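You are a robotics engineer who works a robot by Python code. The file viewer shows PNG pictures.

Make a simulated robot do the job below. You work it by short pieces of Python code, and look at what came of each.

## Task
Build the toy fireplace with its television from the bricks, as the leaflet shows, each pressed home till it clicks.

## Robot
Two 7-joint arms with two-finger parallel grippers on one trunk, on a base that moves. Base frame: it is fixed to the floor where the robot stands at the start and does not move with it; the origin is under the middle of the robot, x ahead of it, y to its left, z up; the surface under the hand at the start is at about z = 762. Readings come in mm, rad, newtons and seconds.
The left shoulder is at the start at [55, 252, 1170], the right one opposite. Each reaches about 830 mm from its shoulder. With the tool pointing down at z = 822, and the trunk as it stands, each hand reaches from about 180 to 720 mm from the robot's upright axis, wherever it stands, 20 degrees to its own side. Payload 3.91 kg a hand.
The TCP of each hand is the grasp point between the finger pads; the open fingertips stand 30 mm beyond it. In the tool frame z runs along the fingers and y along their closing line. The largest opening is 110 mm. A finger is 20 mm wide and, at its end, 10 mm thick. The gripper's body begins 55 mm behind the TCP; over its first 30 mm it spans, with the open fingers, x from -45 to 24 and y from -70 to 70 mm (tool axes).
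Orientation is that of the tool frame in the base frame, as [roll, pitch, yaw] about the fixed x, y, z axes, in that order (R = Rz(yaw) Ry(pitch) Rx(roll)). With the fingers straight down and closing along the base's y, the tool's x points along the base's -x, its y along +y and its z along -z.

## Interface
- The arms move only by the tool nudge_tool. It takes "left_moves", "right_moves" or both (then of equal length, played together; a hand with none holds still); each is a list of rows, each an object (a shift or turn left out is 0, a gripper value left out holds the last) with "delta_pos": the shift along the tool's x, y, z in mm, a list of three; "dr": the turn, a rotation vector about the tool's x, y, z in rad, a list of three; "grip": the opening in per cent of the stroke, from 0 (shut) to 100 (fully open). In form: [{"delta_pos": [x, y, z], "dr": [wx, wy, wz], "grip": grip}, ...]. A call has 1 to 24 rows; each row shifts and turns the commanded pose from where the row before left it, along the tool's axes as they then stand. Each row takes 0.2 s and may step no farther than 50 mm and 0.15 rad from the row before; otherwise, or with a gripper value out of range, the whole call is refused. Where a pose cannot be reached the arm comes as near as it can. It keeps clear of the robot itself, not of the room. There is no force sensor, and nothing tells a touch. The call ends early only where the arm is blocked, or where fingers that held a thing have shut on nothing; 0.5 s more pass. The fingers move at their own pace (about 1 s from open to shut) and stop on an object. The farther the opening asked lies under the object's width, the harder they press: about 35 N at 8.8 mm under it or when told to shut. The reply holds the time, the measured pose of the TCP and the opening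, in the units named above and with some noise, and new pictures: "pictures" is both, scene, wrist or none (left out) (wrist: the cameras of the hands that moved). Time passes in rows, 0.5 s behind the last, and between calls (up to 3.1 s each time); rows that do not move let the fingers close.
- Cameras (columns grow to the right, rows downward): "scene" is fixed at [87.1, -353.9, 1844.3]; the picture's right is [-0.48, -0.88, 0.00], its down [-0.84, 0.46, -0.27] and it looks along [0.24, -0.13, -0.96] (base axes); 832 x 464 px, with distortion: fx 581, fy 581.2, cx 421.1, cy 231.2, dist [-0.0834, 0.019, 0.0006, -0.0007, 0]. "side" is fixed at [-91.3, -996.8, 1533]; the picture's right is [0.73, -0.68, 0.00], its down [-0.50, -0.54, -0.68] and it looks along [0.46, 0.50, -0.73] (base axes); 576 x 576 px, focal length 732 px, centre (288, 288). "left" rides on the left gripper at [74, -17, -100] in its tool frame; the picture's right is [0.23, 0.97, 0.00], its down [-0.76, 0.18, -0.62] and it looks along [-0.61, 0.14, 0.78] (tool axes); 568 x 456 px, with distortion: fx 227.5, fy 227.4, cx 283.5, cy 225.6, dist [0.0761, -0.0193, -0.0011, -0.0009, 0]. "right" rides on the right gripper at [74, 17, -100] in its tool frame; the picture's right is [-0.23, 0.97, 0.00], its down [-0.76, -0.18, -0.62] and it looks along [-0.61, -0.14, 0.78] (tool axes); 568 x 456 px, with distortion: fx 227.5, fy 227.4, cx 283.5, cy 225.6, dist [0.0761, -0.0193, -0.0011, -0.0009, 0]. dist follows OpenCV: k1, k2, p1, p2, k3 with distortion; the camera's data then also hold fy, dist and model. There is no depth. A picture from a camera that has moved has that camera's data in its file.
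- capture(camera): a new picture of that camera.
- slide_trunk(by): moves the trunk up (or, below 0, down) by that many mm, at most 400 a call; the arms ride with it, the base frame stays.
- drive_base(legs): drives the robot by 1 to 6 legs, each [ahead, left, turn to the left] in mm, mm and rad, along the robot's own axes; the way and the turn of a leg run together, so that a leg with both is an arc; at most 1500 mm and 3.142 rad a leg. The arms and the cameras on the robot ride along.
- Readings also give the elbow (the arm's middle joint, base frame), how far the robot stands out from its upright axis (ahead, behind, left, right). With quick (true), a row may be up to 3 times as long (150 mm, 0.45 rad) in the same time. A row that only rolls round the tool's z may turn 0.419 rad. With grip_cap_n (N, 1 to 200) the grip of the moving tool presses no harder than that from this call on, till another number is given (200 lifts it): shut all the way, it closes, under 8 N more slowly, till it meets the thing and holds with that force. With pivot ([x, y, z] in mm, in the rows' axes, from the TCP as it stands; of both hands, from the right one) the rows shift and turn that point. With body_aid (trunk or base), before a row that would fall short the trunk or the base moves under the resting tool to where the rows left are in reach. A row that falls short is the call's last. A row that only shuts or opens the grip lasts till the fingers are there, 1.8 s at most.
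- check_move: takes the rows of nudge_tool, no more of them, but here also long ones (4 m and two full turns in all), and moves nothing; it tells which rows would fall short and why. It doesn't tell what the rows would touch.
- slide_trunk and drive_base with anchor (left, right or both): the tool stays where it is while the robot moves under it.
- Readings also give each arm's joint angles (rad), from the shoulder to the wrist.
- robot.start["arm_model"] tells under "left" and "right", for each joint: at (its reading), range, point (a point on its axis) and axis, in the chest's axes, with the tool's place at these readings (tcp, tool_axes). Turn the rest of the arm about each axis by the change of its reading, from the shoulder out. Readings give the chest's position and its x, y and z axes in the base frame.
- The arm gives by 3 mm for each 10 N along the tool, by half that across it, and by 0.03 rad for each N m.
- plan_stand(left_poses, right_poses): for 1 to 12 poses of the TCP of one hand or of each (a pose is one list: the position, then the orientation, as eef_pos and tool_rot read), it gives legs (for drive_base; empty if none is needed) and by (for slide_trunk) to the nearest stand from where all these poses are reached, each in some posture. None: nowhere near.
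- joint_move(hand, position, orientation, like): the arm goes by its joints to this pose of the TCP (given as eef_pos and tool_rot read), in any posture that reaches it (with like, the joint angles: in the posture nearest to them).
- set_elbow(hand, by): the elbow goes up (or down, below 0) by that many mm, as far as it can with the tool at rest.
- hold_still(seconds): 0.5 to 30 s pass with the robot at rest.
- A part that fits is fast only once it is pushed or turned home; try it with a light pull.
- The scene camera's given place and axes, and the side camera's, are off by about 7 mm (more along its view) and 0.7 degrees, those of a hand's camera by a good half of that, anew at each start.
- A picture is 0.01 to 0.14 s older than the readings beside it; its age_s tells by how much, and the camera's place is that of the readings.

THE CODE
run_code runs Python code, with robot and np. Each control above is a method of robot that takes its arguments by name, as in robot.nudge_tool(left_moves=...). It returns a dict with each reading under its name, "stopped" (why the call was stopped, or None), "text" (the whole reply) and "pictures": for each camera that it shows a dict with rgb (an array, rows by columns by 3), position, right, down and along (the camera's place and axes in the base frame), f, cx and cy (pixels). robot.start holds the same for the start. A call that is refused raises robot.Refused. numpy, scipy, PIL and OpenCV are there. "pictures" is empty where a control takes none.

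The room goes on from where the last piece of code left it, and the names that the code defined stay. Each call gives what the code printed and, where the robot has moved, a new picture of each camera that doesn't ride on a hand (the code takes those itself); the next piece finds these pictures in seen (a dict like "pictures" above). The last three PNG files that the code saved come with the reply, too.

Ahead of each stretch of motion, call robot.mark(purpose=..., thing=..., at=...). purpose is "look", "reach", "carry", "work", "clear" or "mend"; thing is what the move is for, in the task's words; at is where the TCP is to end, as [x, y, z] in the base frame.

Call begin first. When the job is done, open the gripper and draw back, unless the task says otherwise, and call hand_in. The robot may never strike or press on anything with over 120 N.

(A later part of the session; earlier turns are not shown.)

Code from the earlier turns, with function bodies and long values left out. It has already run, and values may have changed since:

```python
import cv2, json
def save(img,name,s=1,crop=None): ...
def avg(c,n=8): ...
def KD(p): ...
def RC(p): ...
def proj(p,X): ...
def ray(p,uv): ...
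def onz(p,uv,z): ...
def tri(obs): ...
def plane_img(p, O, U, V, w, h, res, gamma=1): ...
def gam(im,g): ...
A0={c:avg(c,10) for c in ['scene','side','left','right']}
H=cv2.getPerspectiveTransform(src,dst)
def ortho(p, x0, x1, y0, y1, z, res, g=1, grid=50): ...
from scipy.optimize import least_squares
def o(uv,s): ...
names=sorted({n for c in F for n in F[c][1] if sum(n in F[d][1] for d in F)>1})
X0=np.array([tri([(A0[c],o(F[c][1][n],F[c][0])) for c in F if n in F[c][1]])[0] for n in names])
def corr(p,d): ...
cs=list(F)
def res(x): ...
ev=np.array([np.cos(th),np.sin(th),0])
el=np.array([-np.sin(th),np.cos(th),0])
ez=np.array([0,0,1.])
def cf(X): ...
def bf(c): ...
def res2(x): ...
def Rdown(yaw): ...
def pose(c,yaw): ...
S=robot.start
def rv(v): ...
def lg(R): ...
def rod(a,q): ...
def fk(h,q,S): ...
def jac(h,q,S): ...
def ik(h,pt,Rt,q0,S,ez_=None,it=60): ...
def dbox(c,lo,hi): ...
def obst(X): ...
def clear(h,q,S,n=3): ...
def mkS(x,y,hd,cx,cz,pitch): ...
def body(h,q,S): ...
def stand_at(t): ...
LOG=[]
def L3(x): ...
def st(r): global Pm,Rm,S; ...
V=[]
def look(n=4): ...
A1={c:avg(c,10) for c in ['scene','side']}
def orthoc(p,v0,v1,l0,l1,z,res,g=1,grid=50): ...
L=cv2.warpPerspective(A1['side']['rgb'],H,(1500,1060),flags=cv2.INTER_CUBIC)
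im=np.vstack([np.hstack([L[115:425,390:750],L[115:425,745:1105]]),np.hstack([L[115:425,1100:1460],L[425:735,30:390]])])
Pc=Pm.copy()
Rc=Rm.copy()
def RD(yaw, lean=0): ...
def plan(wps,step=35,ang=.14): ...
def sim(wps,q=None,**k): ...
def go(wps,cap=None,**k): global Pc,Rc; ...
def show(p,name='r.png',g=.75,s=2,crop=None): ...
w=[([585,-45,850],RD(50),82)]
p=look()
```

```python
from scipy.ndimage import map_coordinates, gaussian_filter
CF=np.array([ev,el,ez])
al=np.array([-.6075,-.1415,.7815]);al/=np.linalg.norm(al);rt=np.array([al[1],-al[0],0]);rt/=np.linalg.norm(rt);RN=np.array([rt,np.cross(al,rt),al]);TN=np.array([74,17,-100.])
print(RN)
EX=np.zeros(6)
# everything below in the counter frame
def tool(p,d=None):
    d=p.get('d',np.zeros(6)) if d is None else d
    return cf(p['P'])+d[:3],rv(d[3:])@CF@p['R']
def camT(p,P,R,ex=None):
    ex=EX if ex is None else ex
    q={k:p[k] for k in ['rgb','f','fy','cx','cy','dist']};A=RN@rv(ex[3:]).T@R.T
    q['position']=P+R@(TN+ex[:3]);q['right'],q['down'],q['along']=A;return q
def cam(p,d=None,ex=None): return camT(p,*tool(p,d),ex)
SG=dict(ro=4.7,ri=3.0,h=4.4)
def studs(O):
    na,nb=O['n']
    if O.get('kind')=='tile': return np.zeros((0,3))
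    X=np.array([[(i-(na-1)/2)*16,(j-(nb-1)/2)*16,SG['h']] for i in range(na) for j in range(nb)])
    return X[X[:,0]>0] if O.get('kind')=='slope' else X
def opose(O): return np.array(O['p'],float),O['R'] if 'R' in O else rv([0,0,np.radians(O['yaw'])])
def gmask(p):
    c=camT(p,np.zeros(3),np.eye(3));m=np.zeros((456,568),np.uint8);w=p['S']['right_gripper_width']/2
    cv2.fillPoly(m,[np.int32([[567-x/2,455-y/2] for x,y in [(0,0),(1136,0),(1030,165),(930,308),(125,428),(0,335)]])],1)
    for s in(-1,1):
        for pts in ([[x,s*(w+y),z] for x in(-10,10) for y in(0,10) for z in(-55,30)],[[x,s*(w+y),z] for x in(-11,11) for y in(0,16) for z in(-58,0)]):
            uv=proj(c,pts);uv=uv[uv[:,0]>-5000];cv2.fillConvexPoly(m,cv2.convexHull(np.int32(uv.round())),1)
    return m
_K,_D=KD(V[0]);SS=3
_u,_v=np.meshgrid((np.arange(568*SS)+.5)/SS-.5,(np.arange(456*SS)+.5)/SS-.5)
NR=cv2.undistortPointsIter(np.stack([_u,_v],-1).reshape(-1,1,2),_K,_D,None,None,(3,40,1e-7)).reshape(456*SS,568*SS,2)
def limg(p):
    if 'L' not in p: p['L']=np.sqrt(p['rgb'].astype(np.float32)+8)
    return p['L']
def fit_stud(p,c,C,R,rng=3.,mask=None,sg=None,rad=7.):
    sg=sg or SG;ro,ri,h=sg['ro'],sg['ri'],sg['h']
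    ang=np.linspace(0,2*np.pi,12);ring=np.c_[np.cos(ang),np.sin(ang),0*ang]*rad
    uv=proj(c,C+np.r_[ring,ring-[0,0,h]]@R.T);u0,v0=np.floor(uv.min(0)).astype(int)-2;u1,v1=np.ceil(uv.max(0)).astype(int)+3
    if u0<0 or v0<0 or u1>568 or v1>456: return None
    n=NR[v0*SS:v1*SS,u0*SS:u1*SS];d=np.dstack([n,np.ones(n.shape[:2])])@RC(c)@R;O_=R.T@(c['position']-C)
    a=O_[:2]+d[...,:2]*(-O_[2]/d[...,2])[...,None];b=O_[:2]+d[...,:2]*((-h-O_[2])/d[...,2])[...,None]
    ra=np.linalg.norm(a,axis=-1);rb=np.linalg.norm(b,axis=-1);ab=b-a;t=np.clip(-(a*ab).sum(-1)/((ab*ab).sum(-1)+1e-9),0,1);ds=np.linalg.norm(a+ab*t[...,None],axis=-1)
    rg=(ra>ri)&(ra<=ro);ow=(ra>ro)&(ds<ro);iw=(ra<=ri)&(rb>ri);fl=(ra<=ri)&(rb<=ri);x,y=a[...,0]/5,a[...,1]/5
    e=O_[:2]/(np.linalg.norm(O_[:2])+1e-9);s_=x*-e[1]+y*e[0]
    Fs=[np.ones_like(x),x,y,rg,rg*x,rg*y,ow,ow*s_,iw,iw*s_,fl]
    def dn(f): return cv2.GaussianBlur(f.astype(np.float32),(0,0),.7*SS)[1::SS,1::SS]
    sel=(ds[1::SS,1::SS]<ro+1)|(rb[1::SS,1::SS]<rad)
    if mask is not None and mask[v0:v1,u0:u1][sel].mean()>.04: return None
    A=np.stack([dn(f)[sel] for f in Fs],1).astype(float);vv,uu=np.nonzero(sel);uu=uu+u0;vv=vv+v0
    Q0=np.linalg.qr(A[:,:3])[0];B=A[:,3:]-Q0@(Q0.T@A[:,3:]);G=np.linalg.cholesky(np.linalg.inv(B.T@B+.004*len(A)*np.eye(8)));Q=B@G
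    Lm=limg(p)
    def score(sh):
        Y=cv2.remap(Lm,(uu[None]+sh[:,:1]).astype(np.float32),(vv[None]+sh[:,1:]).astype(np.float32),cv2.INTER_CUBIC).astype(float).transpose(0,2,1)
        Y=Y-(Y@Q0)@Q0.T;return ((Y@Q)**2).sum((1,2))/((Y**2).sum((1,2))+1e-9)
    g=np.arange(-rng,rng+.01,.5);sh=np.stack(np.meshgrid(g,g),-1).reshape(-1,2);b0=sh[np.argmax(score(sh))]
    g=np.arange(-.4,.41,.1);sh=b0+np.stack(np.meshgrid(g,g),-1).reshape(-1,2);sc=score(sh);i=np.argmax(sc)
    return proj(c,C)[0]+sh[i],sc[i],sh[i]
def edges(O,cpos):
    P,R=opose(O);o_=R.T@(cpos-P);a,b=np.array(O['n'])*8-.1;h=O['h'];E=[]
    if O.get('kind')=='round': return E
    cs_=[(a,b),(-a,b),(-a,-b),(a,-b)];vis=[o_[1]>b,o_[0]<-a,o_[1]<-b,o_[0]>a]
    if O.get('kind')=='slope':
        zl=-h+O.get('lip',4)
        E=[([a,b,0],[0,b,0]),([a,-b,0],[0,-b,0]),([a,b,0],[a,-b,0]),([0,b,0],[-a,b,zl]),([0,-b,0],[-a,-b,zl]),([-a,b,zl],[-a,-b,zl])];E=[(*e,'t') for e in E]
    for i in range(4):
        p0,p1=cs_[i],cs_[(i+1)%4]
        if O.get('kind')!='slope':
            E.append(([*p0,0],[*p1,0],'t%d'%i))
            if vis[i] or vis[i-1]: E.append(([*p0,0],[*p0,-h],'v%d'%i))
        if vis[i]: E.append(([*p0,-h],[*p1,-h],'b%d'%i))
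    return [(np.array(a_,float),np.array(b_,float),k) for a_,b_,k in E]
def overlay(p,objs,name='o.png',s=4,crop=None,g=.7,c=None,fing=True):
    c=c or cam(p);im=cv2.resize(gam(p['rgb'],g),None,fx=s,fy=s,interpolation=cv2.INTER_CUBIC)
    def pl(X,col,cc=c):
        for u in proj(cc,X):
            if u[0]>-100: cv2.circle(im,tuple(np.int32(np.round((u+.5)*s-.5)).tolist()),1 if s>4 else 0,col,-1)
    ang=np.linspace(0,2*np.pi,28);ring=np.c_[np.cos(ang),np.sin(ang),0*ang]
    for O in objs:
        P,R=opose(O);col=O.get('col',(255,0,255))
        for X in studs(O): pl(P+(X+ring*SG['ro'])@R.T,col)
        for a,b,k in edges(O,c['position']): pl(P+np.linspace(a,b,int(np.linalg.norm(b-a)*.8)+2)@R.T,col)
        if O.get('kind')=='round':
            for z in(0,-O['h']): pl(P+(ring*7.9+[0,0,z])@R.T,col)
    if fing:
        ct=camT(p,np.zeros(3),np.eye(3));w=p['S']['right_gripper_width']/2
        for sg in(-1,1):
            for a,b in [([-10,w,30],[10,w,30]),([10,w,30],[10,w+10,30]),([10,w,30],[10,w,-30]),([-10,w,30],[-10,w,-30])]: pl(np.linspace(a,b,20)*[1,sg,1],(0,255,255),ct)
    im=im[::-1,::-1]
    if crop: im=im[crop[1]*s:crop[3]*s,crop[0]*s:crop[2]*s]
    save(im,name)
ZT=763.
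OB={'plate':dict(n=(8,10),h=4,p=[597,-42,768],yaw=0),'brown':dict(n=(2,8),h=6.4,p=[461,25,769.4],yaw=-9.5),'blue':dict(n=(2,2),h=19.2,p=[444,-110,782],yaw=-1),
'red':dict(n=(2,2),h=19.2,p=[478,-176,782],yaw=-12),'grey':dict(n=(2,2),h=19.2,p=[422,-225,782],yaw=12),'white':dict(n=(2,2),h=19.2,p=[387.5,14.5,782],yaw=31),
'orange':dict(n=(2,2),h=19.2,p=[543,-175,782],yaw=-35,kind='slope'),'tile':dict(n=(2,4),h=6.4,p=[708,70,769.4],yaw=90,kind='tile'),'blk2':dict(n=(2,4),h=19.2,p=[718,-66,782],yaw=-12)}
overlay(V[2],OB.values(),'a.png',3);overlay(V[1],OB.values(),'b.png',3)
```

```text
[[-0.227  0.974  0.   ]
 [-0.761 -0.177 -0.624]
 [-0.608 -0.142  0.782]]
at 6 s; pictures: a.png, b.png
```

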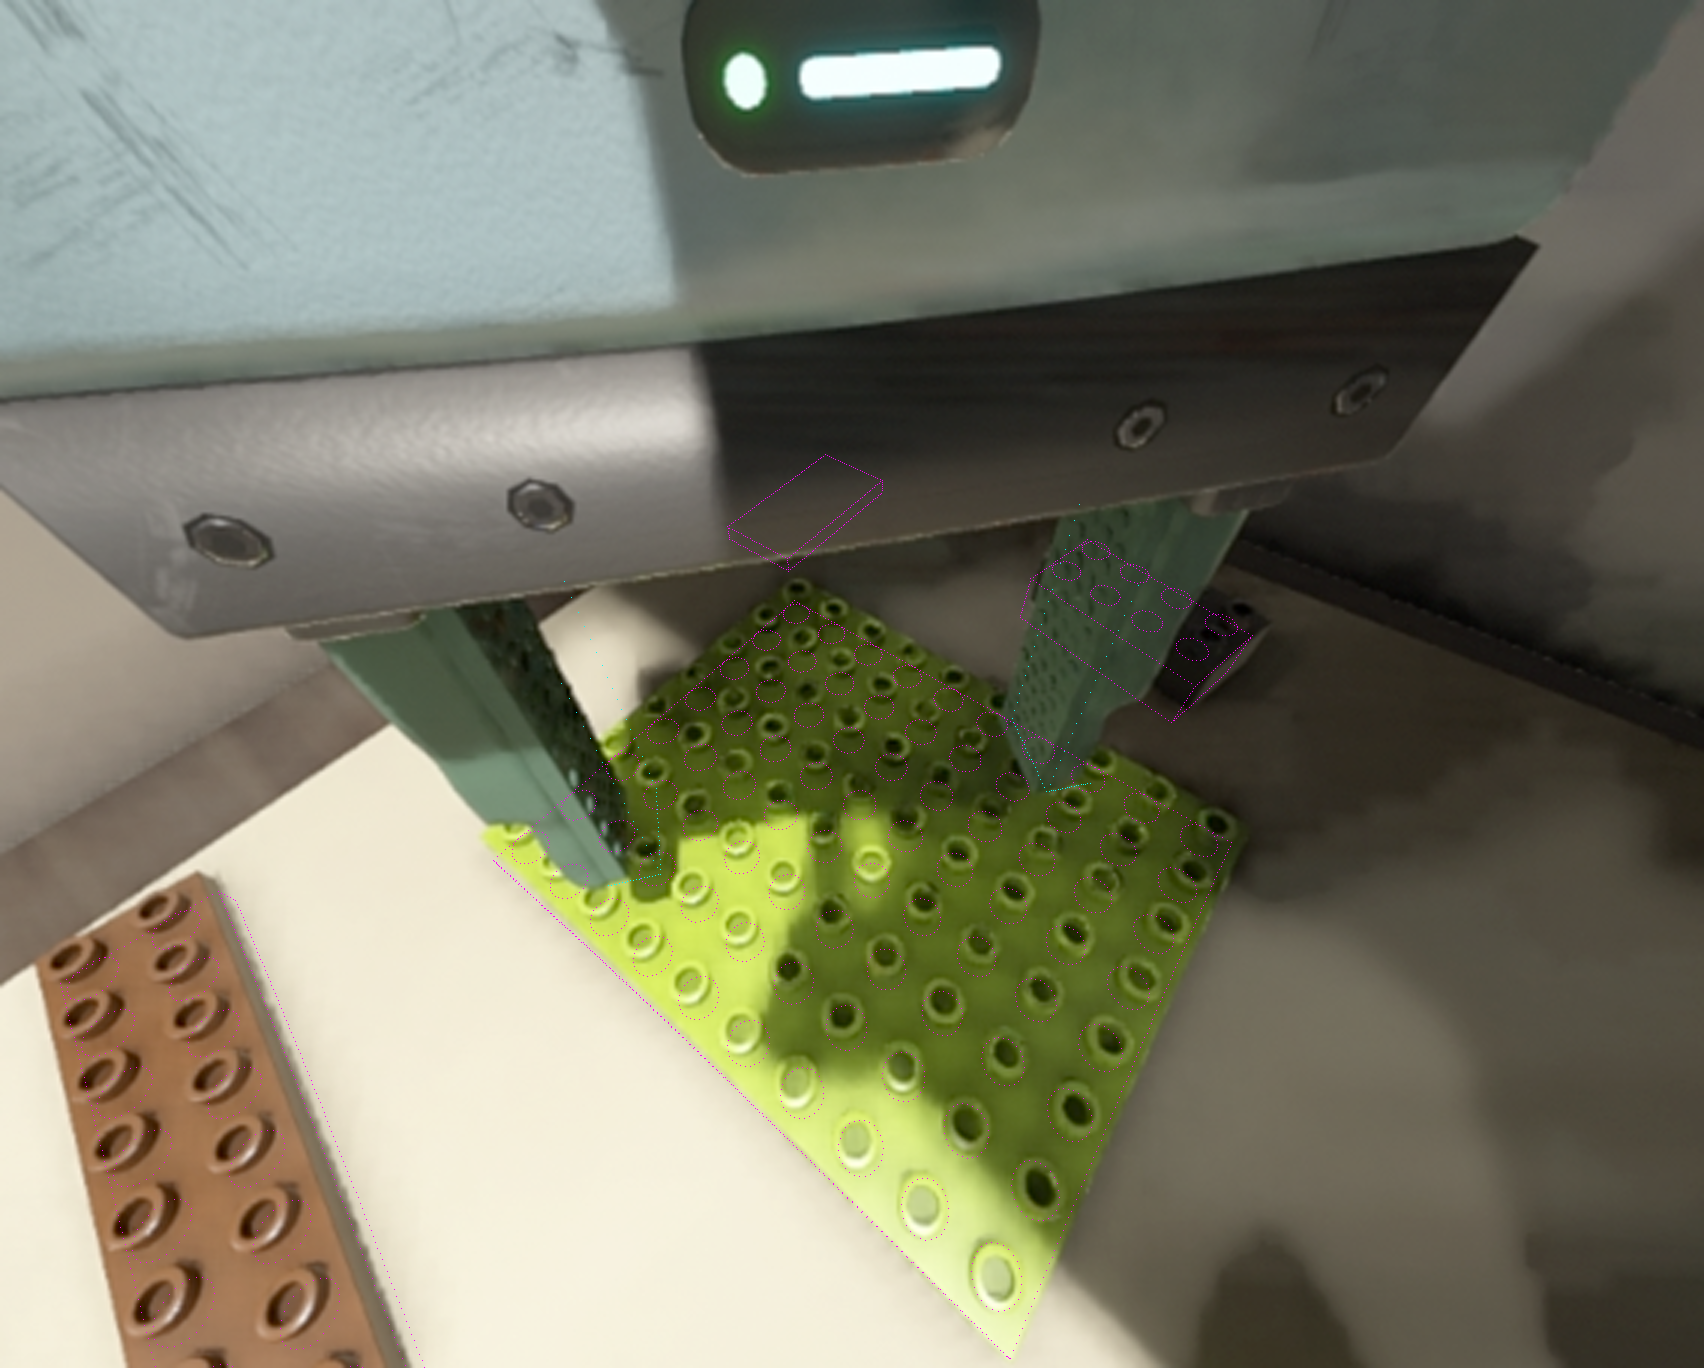

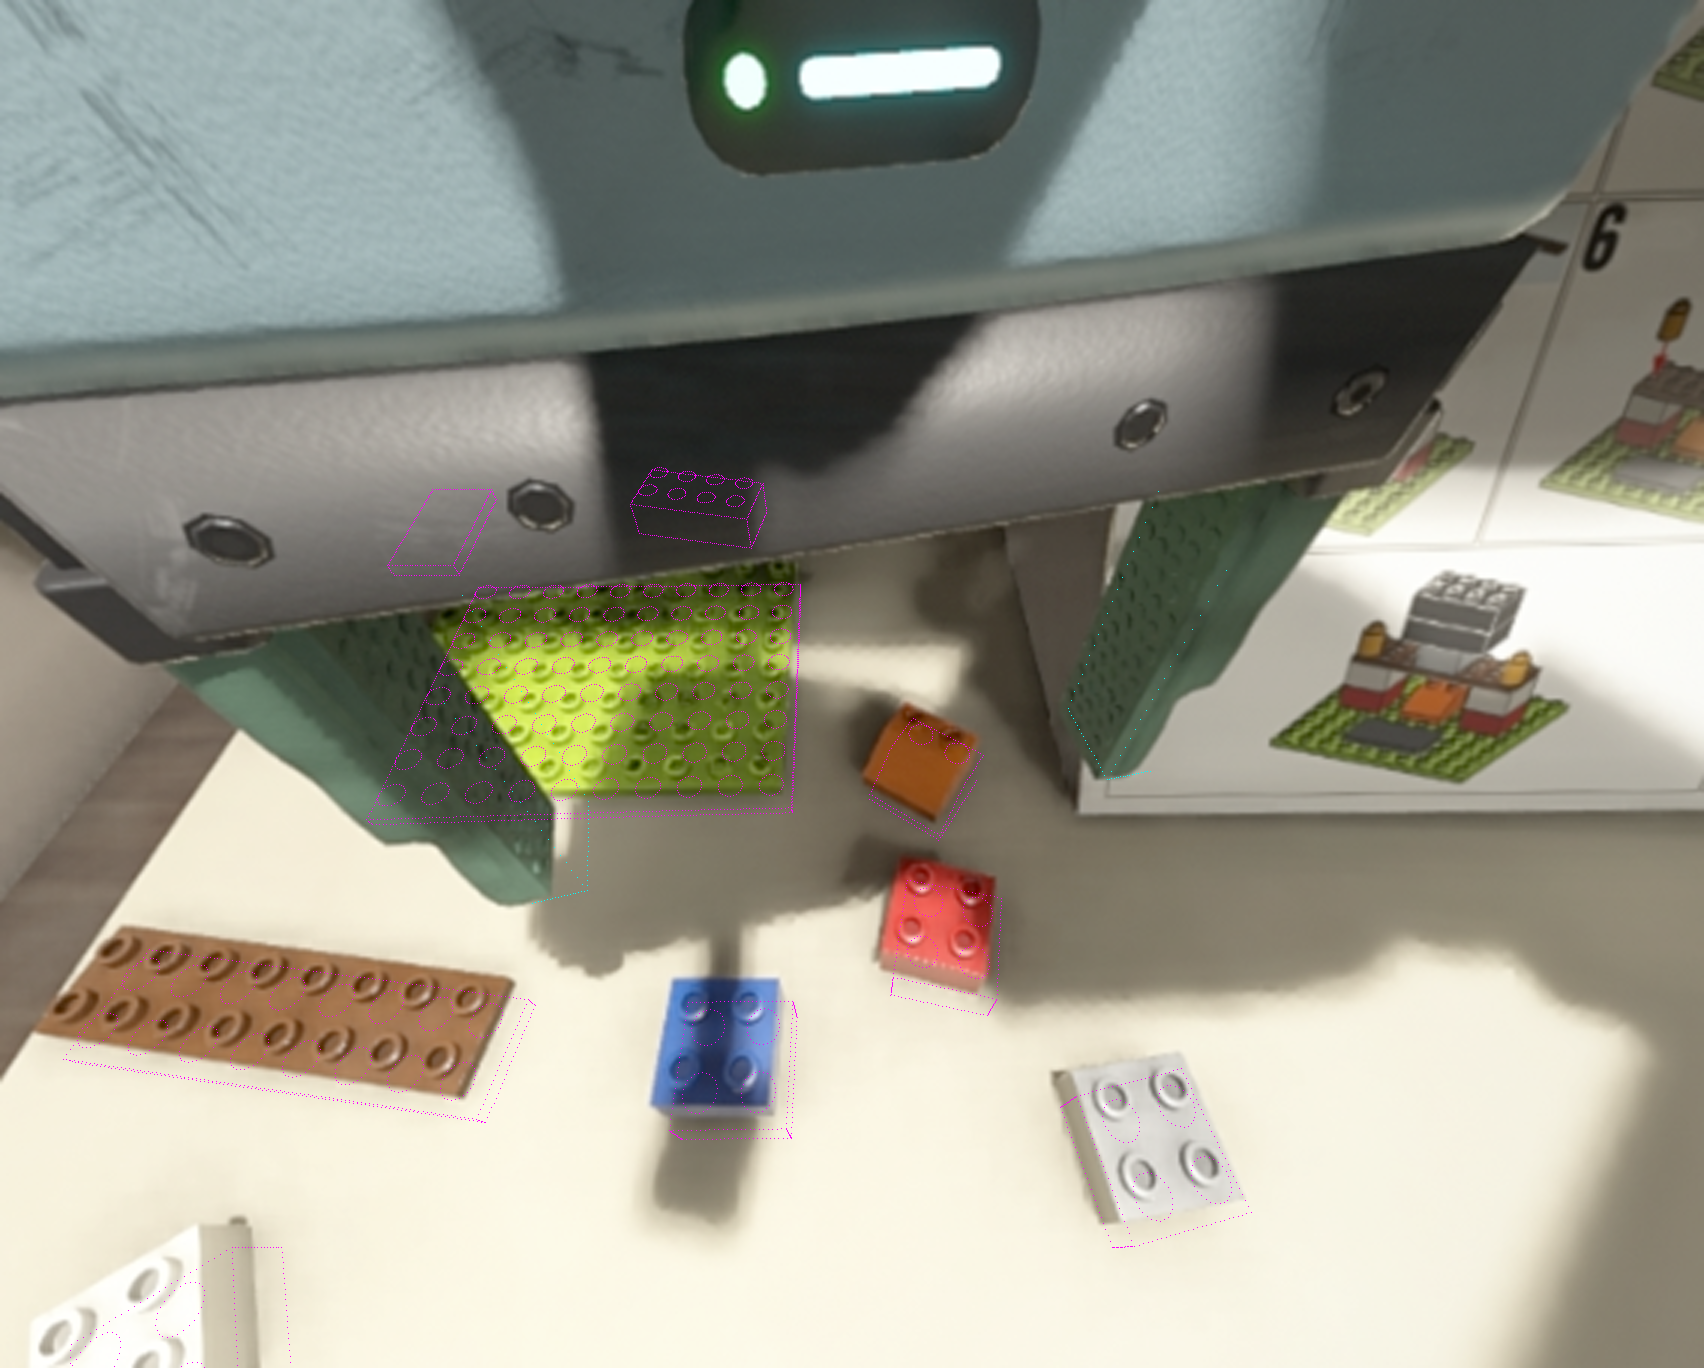

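```python
def fo(uv,s=3,crop=(0,0)): return np.array([567,455])-(o(uv,s)+crop[:2])
def sx(O,i,j): na,nb=O['n'];return np.array([(i-(na-1)/2)*16,(j-(nb-1)/2)*16,SG['h']])
def man(p,name,lst,s=3,crop=(0,0)): p.setdefault('pts',{})[name]=[(sx(OB[name],i,j),fo(uv,s,crop),.6) for i,j,uv in lst]
man(V[2],'plate',[(0,0,(996,1276)),(7,0,(1218,823)),(7,9,(797,588)),(0,5,(690,985))])
man(V[2],'brown',[(1,7,(160,908)),(0,7,(72,958)),(1,2,(290,1298)),(0,2,(160,1300))])
man(V[1],'plate',[(0,0,(763,763)),(0,3,(634,765))])
man(V[1],'brown',[(1,7,(116,947)),(1,0,(469,998)),(0,7,(71,1004)),(0,0,(439,1058))])
for n,l in dict(blue=[(694,1005),(748,1004),(682,1069),(741,1071)],red=[(921,878),(971,888),(910,928),(964,940)],grey=[(1110,1097),(1168,1088),(1137,1174),(1199,1163)]).items():
    man(V[1],n,[(1,1,l[0]),(1,0,l[1]),(0,1,l[2]),(0,0,l[3])])
FP=[([10,-41.1,30],fo((1037,790))),([-10,-41.1,30],fo((1001,722))),([10,41.1,30],fo((626,881))),([-10,41.1,30],fo((627,795))),([10,-55,30],fo((1099,778))),([-10,-55,30],fo((1063,708))),([10,55,30],fo((552,898))),([-10,55,30],fo((554,808)))]
def resid_view(p,c,objs):
    r=[]
    for n,l in p.get('pts',{}).items():
        if n not in objs or not l: continue
        P,R=opose(objs[n]);X=np.array([a[0] for a in l]);U=np.array([a[1] for a in l]);sg=np.array([a[2] for a in l])
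        r.append(((proj(c,P+X@R.T)-U)/sg[:,None]).ravel())
    for n,l in p.get('eds',{}).items():
        if n not in objs or not l: continue
        P,R=opose(objs[n]);X=np.array([a[0] for a in l]);U=np.array([a[1] for a in l]);N=np.array([a[2] for a in l]);sg=np.array([a[3] for a in l])
        r.append(((proj(c,P+X@R.T)-U)*N).sum(1)/sg)
    return np.concatenate(r) if r else np.zeros(0)
def bundle(views,names,fw=1.,verbose=True):
    global EX
    x0=np.r_[EX,np.concatenate([p.get('d',np.zeros(6)) for p in views]),np.concatenate([np.r_[OB[n]['p'],OB[n]['yaw']] for n in names])];k=6+6*len(views)
    def f(x):
        ob={n:dict(OB[n],p=x[k+4*i:k+4*i+3],yaw=x[k+4*i+3]) for i,n in enumerate(names)}
        r=[x[:3]/4,x[3:6]/.008];ct=camT(V[0],np.zeros(3),np.eye(3),x[:6])
        r.append(fw*(proj(ct,[a for a,b in FP])-[b for a,b in FP]).ravel())
        for i,p in enumerate(views):
            d=x[6+6*i:12+6*i];e=resid_view(p,cam(p,d,x[:6]),ob);r+=[d[:3]/.5,d[3:]/.002,np.sign(e)*np.sqrt(2*(np.sqrt(1+e*e)-1))]
        r.append((x[k:]-x0[k:])/50)
        return np.concatenate(r)
    s=least_squares(f,x0,x_scale='jac');x=s.x;EX=x[:6];sd=np.sqrt(np.diag(np.linalg.inv(s.jac.T@s.jac)))
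    for i,p in enumerate(views): p['d']=x[6+6*i:12+6*i]
    for i,n in enumerate(names): OB[n]['p']=x[k+4*i:k+4*i+3];OB[n]['yaw']=x[k+4*i+3]
    if verbose:
        print('cost',round(s.cost,1),len(s.fun),'EX',EX[:3].round(2),(EX[3:]*1000).round(1),'sd',sd[:3].round(2),(sd[3:6]*1000).round(1))
        print(' finger',(proj(camT(V[0],np.zeros(3),np.eye(3)),[a for a,b in FP])-[b for a,b in FP]).round(1).tolist())
        for p in views: print('  d',p['d'][:3].round(2),(p['d'][3:]*1000).round(1),'rms',np.sqrt(np.mean(resid_view(p,cam(p),{n:OB[n] for n in names})**2)).round(2))
        for i,n in enumerate(names): print(' ',n,OB[n]['p'].round(2),round(OB[n]['yaw'],2),'sd',sd[k+4*i:k+4*i+4].round(2))
def detect(p,names,rng=3,thr=.45,c=None,mask=None,objs=None):
    c=c or cam(p);m=gmask(p) if mask is None else mask;objs=objs or OB
    for n in names:
        O=objs[n];P,R=opose(O);l=[]
        for X in studs(O):
            f=fit_stud(p,c,P+R@X,R,rng,m)
            if f and f[1]>thr and np.abs(f[2]).max()<rng: l.append((X,f[0],.15+.6*(1-f[1])))
        p.setdefault('pts',{})[n]=l
nm=['plate','brown','blue','red','grey']
bundle(V[1:3],nm)
c=cam(V[2]);P,R=opose(OB['brown'])
for key,vals in dict(h=[3,3.5,4,4.5,5],ro=[4.3,4.5,4.7,4.9],ri=[2.6,2.8,3,3.2]).items():
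    for v_ in vals:
        f=[fit_stud(V[2],c,P+R@X,R,2,None,dict(SG,**{key:v_})) for X in studs(OB['brown'])];print(key,v_,np.mean([a[1] for a in f if a]).round(4))
```

```text
cost 73.3 106 EX [-4.01 -4.92  4.96] [-1.5  8.4  0.1] sd [0.72 0.75 0.66] [4.5 5.  3.6]
 finger [[0.2, -1.5], [-0.0, 1.5], [-1.1, -0.4], [0.1, 1.3], [-0.2, -1.2], [1.2, 0.5], [0.3, -0.6], [-0.6, 0.9]]
  d [-0.05  0.22 -0.33] [-0.6  0.2  0.2] rms 0.45
  d [ 0.05 -0.22  0.32] [-0.1  0.8  0.3] rms 11.4
  plate [602.58 -43.29 773.51] -0.51 sd [0.65 0.61 0.93 0.29]
  brown [468.33  23.45 773.18] -9.88 sd [0.74 0.72 1.24 0.28]
  blue [ 451.13 -110.07  783.35] -2.66 sd [1.14 1.03 4.69 1.27]
  red [ 483.46 -176.05  789.2 ] -14.42 sd [2.06 0.96 5.35 1.49]
  grey [ 428.45 -224.67  783.84] 7.94 sd [0.92 1.51 3.9  1.04]
h 3 0.8239
h 3.5 0.8425
h 4 0.8369
h 4.5 0.8133
h 5 0.7781
ro 4.3 0.8003
ro 4.5 0.8223
ro 4.7 0.8192
ro 4.9 0.7896
ri 2.6 0.7641
ri 2.8 0.8041
ri 3 0.8192
ri 3.2 0.8068
at 6 s; pictures: none, as the robot has not moved
```

```python
SG.update(h=3.7,ro=4.6,ri=3.03)
nm=['plate','brown','blue','red','grey','orange']
for rng in (3,2,1.5):
    for p in V[1:3]: detect(p,nm,rng)
    bundle(V[1:3],nm,verbose=rng==1.5)
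print([{n:len(l) for n,l in p['pts'].items()} for p in V[1:3]])
overlay(V[2],OB.values(),'a.png',5,(140,170,440,456));overlay(V[1],OB.values(),'b.png',5,(140,170,440,420));overlay(V[2],OB.values(),'c.png',7,(0,280,150,456))
```

```text
cost 76.2 358 EX [-3.53 -5.16  4.99] [-1.6  5.7 -3. ] sd [0.41 0.43 0.57] [1.9 2.  3.3]
 finger [[0.3, -1.6], [-0.0, 1.3], [-1.0, -0.1], [-0.0, 1.5], [-0.1, -1.4], [1.2, 0.3], [0.3, -0.2], [-0.7, 1.2]]
  d [-0.04  0.64 -0.54] [-2.4  0.6  0.9] rms 0.83
  d [ 0.04 -0.64  0.55] [1.5 1.3 0.3] rms 0.68
  plate [602.25 -43.25 774.79] -0.57 sd [0.49 0.5  0.68 0.2 ]
  brown [467.6   23.77 774.61] -9.58 sd [0.57 0.5  0.74 0.2 ]
  blue [ 450.74 -110.4   787.49] -2.1 sd [0.82 0.79 3.3  0.88]
  red [ 485.08 -176.33  786.57] -14.68 sd [1.59 0.71 4.13 1.16]
  grey [ 428.63 -224.77  787.48] 8.63 sd [0.71 0.82 1.78 0.48]
  orange [ 550.63 -178.1   777.29] -29.63 sd [28.75 10.46 40.66 49.11]
[{'plate': 47, 'brown': 16, 'blue': 4, 'red': 3, 'grey': 4, 'orange': 1}, {'plate': 63, 'brown': 12, 'blue': 0, 'red': 0, 'grey': 0, 'orange': 0}]
at 6 s; pictures: a.png, b.png, c.png
```

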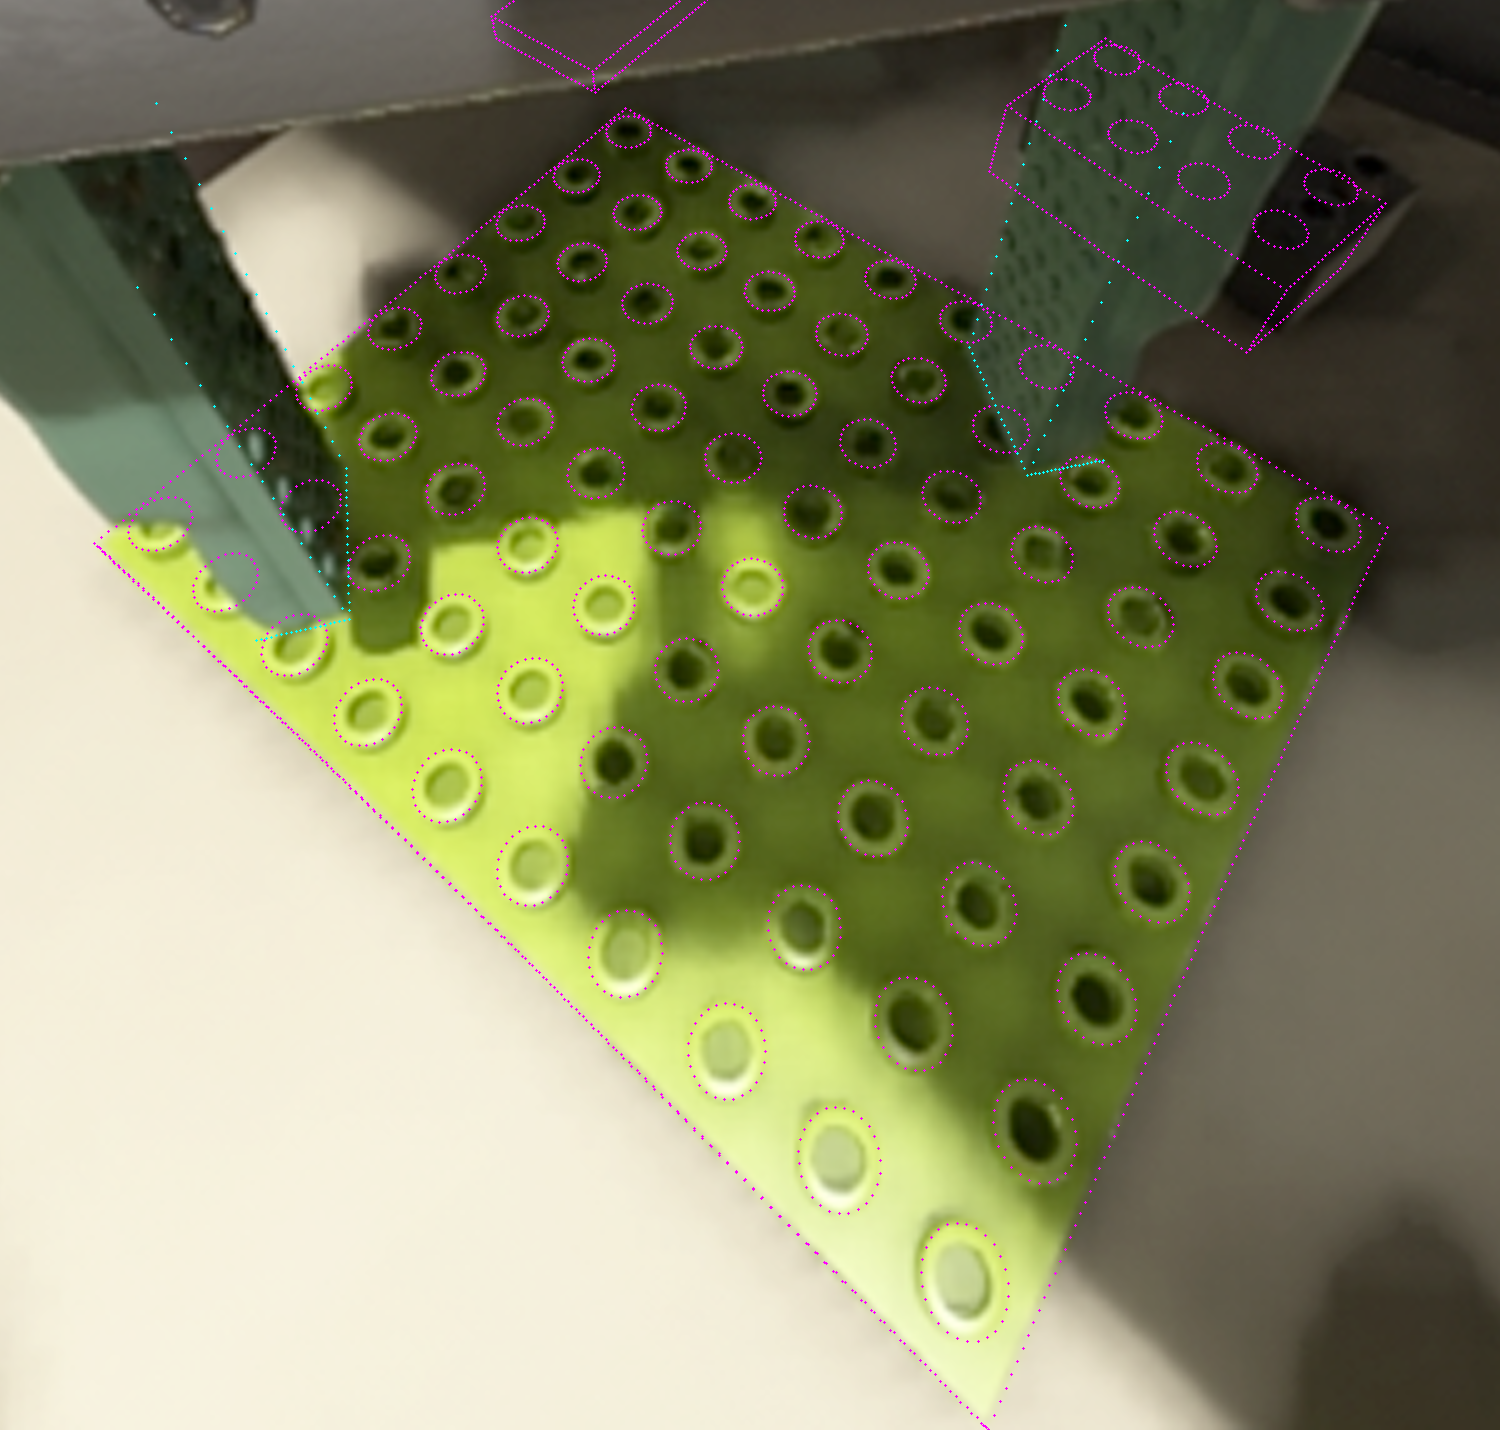

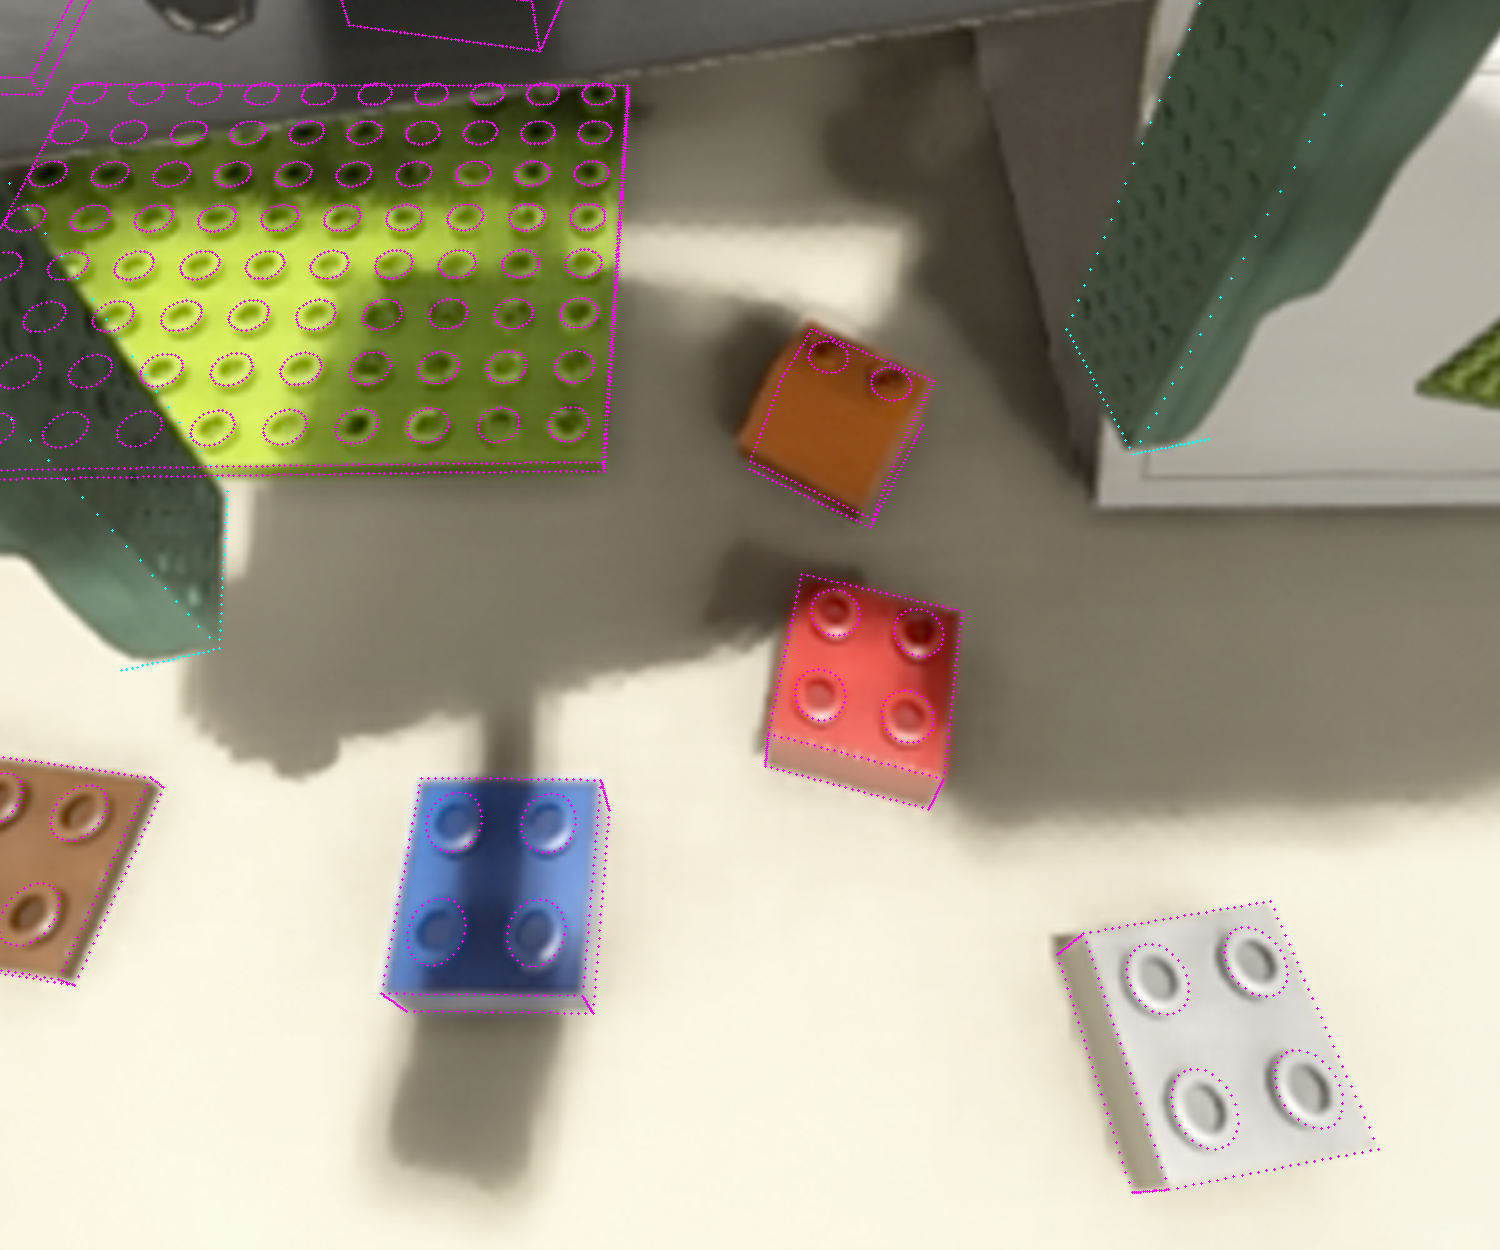

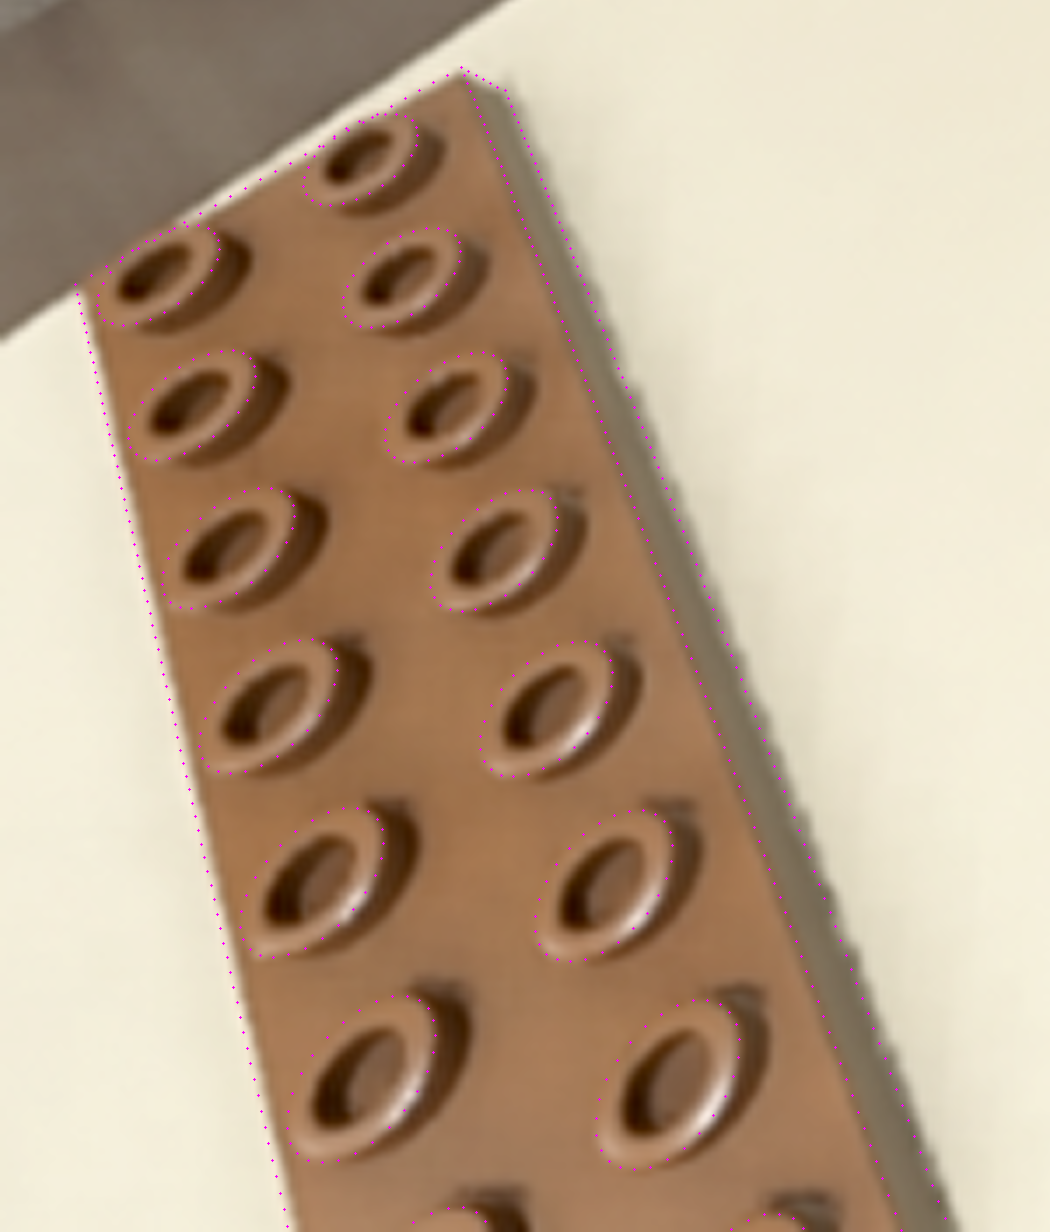

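```python
P,R=opose(OB['plate'])
KN={'pFL':P+R@[-64,80,0],'pFR':P+R@[-64,-80,0],'pBL':P+R@[64,80,0]}
for n in ['blue','red','grey']: KN[n]=np.r_[OB[n]['p'][:2],789.5]
def res3(x):
    X=dict(zip(names,x[24:].reshape(-1,3)))
    return np.r_[res(x),(X['matFL'][2]-768.3)/.7,np.concatenate([(cf(X[n])-KN[n])/.7 for n in KN]),[(X[n][2]-789.5)/.7 for n in ['white','red2','white2','black']]]
s=least_squares(res3,np.r_[np.zeros(24),X0.ravel()])
print(s.cost);print(s.x[:24].reshape(4,6))
DC={c:s.x[6*i:6*i+6] for i,c in enumerate(cs)}
C0={c:corr(A0[c],DC[c]) for c in cs};C1={c:corr(A1[c],DC[c]) for c in A1}
XP=dict(zip(names,s.x[24:].reshape(-1,3)))
for n in names: print(n,cf(XP[n]).round(1))
print('left wall base',cf(onz(C0['side'],o([(200,325),(738,172),(165,335)],2.5),762)))
print('left wall base sc',cf(onz(C0['scene'],o([(294,650),(265,400)],2),762)))
print('left wall base l',cf(onz(C0['left'],o([(798,390),(665,598),(812,355)],2.5),762)))
print('left wall hand',onz(cam(V[2]),[fo((0,575),2),fo((235,450),2)],762),'back wall',onz(cam(V[2]),[fo((845,360),2),fo((1130,480),2)],762))
print('right',cf(onz(C0['scene'],o([(1222,470),(1110,165)],2),762)),cf(onz(C0['side'],o([(1140,1295),(860,1435)],2.5),762)))
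print('tile',cf(onz(C0['side'],o([(630,232),(704,211),(722,229),(648,252)],2.5),774.7)))
print('tile sc',cf(onz(C0['scene'],o([(320,382),(350,376)],2),774.7)))
d=ray(C0['side'],o((877,93),2.5))[0];p0=C0['side']['position'];t=(cf(XP['lBL'])[1]-cf(p0)[1])/cf(d)[1];print('leaf TL',cf(p0+t*d))
print('leaf BL hand',onz(cam(V[1]),fo((1079,812)),772))
w=[([630,15,850],RD(70)),([700,45,830],RD(90))]
sim(w+[([712,68,799],RD(90))])
```

```text
31.075932047342654
[[-1.097  0.758  7.472  0.003 -0.001 -0.002]
 [ 2.015  4.326  0.058 -0.007 -0.    -0.005]
 [ 8.422  0.726 -2.221  0.003 -0.008 -0.001]
 [ 2.985 -3.456 -2.113 -0.001  0.002  0.003]]
black [ 397.4 -545.5  789.3]
blue [ 450.3 -110.4  789.2]
cab [ 479.6 -744.4 1227.2]
grey [ 428.4 -225.1  789.7]
lBL [ 527.4 -231.4  775.2]
lBR [ 531.1 -653.7  775.7]
matFL [355.1  97.1 768.3]
pBL [667.1  36.8 775.4]
pBR [ 659.1 -126.   789.1]
pFL [539.2  37.  774.7]
pFR [ 537.9 -122.5  774.9]
red [ 484.4 -176.6  789.3]
red2 [ 459.5 -715.8  789.6]
white [394.1  13.2 789.4]
white2 [ 440.4 -658.1  789.5]
y1 [ 543.6 -693.6  792.3]
y2 [ 419.4 -723.1  792.1]
left wall base [[367.455 145.761 762.   ]
 [805.857 135.007 762.   ]
 [341.891 146.334 762.   ]]
left wall base sc [[425.139 149.433 762.   ]
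 [683.966 143.46  762.   ]]
left wall base l [[368.222 152.09  762.   ]
 [626.697 147.68  762.   ]
 [339.874 146.834 762.   ]]
left wall hand [[461.899 139.509 762.   ]
 [550.233 129.532 762.   ]] back wall [[ 803.523  -90.618  762.   ]
 [ 791.912 -217.149  762.   ]]
right [[ 359.328 -759.669  762.   ]
 [ 707.036 -763.584  762.   ]] [[ 489.294 -765.09   762.   ]
 [ 347.206 -755.77   762.   ]]
tile [[682.122  83.212 774.7  ]
 [744.481  81.099 774.7  ]
 [744.093  52.983 774.7  ]
 [681.228  53.153 774.7  ]]
tile sc [[681.566  80.526 774.7  ]
 [679.537  49.784 774.7  ]]
leaf TL [ 675.882 -231.406 1036.395]
leaf BL hand [[ 527.093 -233.03   772.   ]]
[600. -25. 850.] el [ 487. -308.  993.] [ 0.94  0.9  -0.57  1.84  1.03 -1.77  0.29] 0.0 [(28, 'leaf', 'fore'), (85, 'lwall', 'grip')]
[615.  -5. 850.] el [ 495. -285.  993.] [ 1.02  0.85 -0.62  1.75  1.02 -1.78  0.14] 0.0 [(18, 'leaf', 'fore'), (70, 'lwall', 'grip')]
[630.  15. 850.] el [ 502. -262.  994.] [ 1.09  0.8  -0.66  1.65  1.   -1.77 -0.  ] 0.0 [(30, 'leaf', 'fore'), (55, 'lwall', 'grip')]
[653.  25. 843.] el [ 507. -245.  998.] [ 1.16  0.76 -0.7   1.52  0.99 -1.74 -0.18] 0.0 [(21, 'leaf', 'fore'), (52, 'lwall', 'grip')]
[677.  35. 837.] el [ 513. -225. 1004.] [ 1.22  0.72 -0.74  1.38  0.98 -1.7  -0.36] 0.0 [(29, 'leaf', 'fore'), (45, 'back', 'grip')]
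[700.  45. 830.] el [ 517. -204. 1010.] [ 1.28  0.67 -0.77  1.23  0.97 -1.66 -0.55] 0.0 [(25, 'leaf', 'fore'), (27, 'back', 'grip')]
[706.  56. 814.] el [ 516. -187. 1008.] [ 1.3   0.62 -0.79  1.14  0.95 -1.62 -0.59] 0.0 [(21, 'back', 'grip'), (28, 'lwall', 'wrist')]
[712.  68. 799.] el [ 514. -168. 1007.] [ 1.32  0.57 -0.81  1.03  0.93 -1.57 -0.62] 0.0 [(15, 'back', 'grip'), (16, 'lwall', 'wrist')]
at 6 s; pictures: none, as the robot has not moved
```

```python
w=[([635,5,850],RD(70)),([705,48,828],RD(90))]
r=go(w);p=look(8);show(p,g=.55)
save(orthoc(dict(cam(p),position=bf(cam(p)['position']),right=bf(cam(p)['right']),down=bf(cam(p)['down']),along=bf(cam(p)['along'])),580,830,-130,170,762,.3,.5,25),'a.png')
```

```text
t 7.3 stop None tcp [705.2  47.5 826.8] yaw 90.3 z [-0.003  0.004 -1.   ] w 82.2 elbow [ 517. -199. 1012.] q [ 1.29  0.65 -0.77  1.19  0.96 -1.65 -0.58] fk- [-0.6  0.9 -0.5] chest [40.7, -32.2, 1177.6] [(22, 'back', 'grip'), (24, 'leaf', 'fore')]
   meas-cmd [ 0.2 -0.5 -1.2] [4.  2.6 4.6]
at 7 s; pictures: scene, side, r.png, a.png
```

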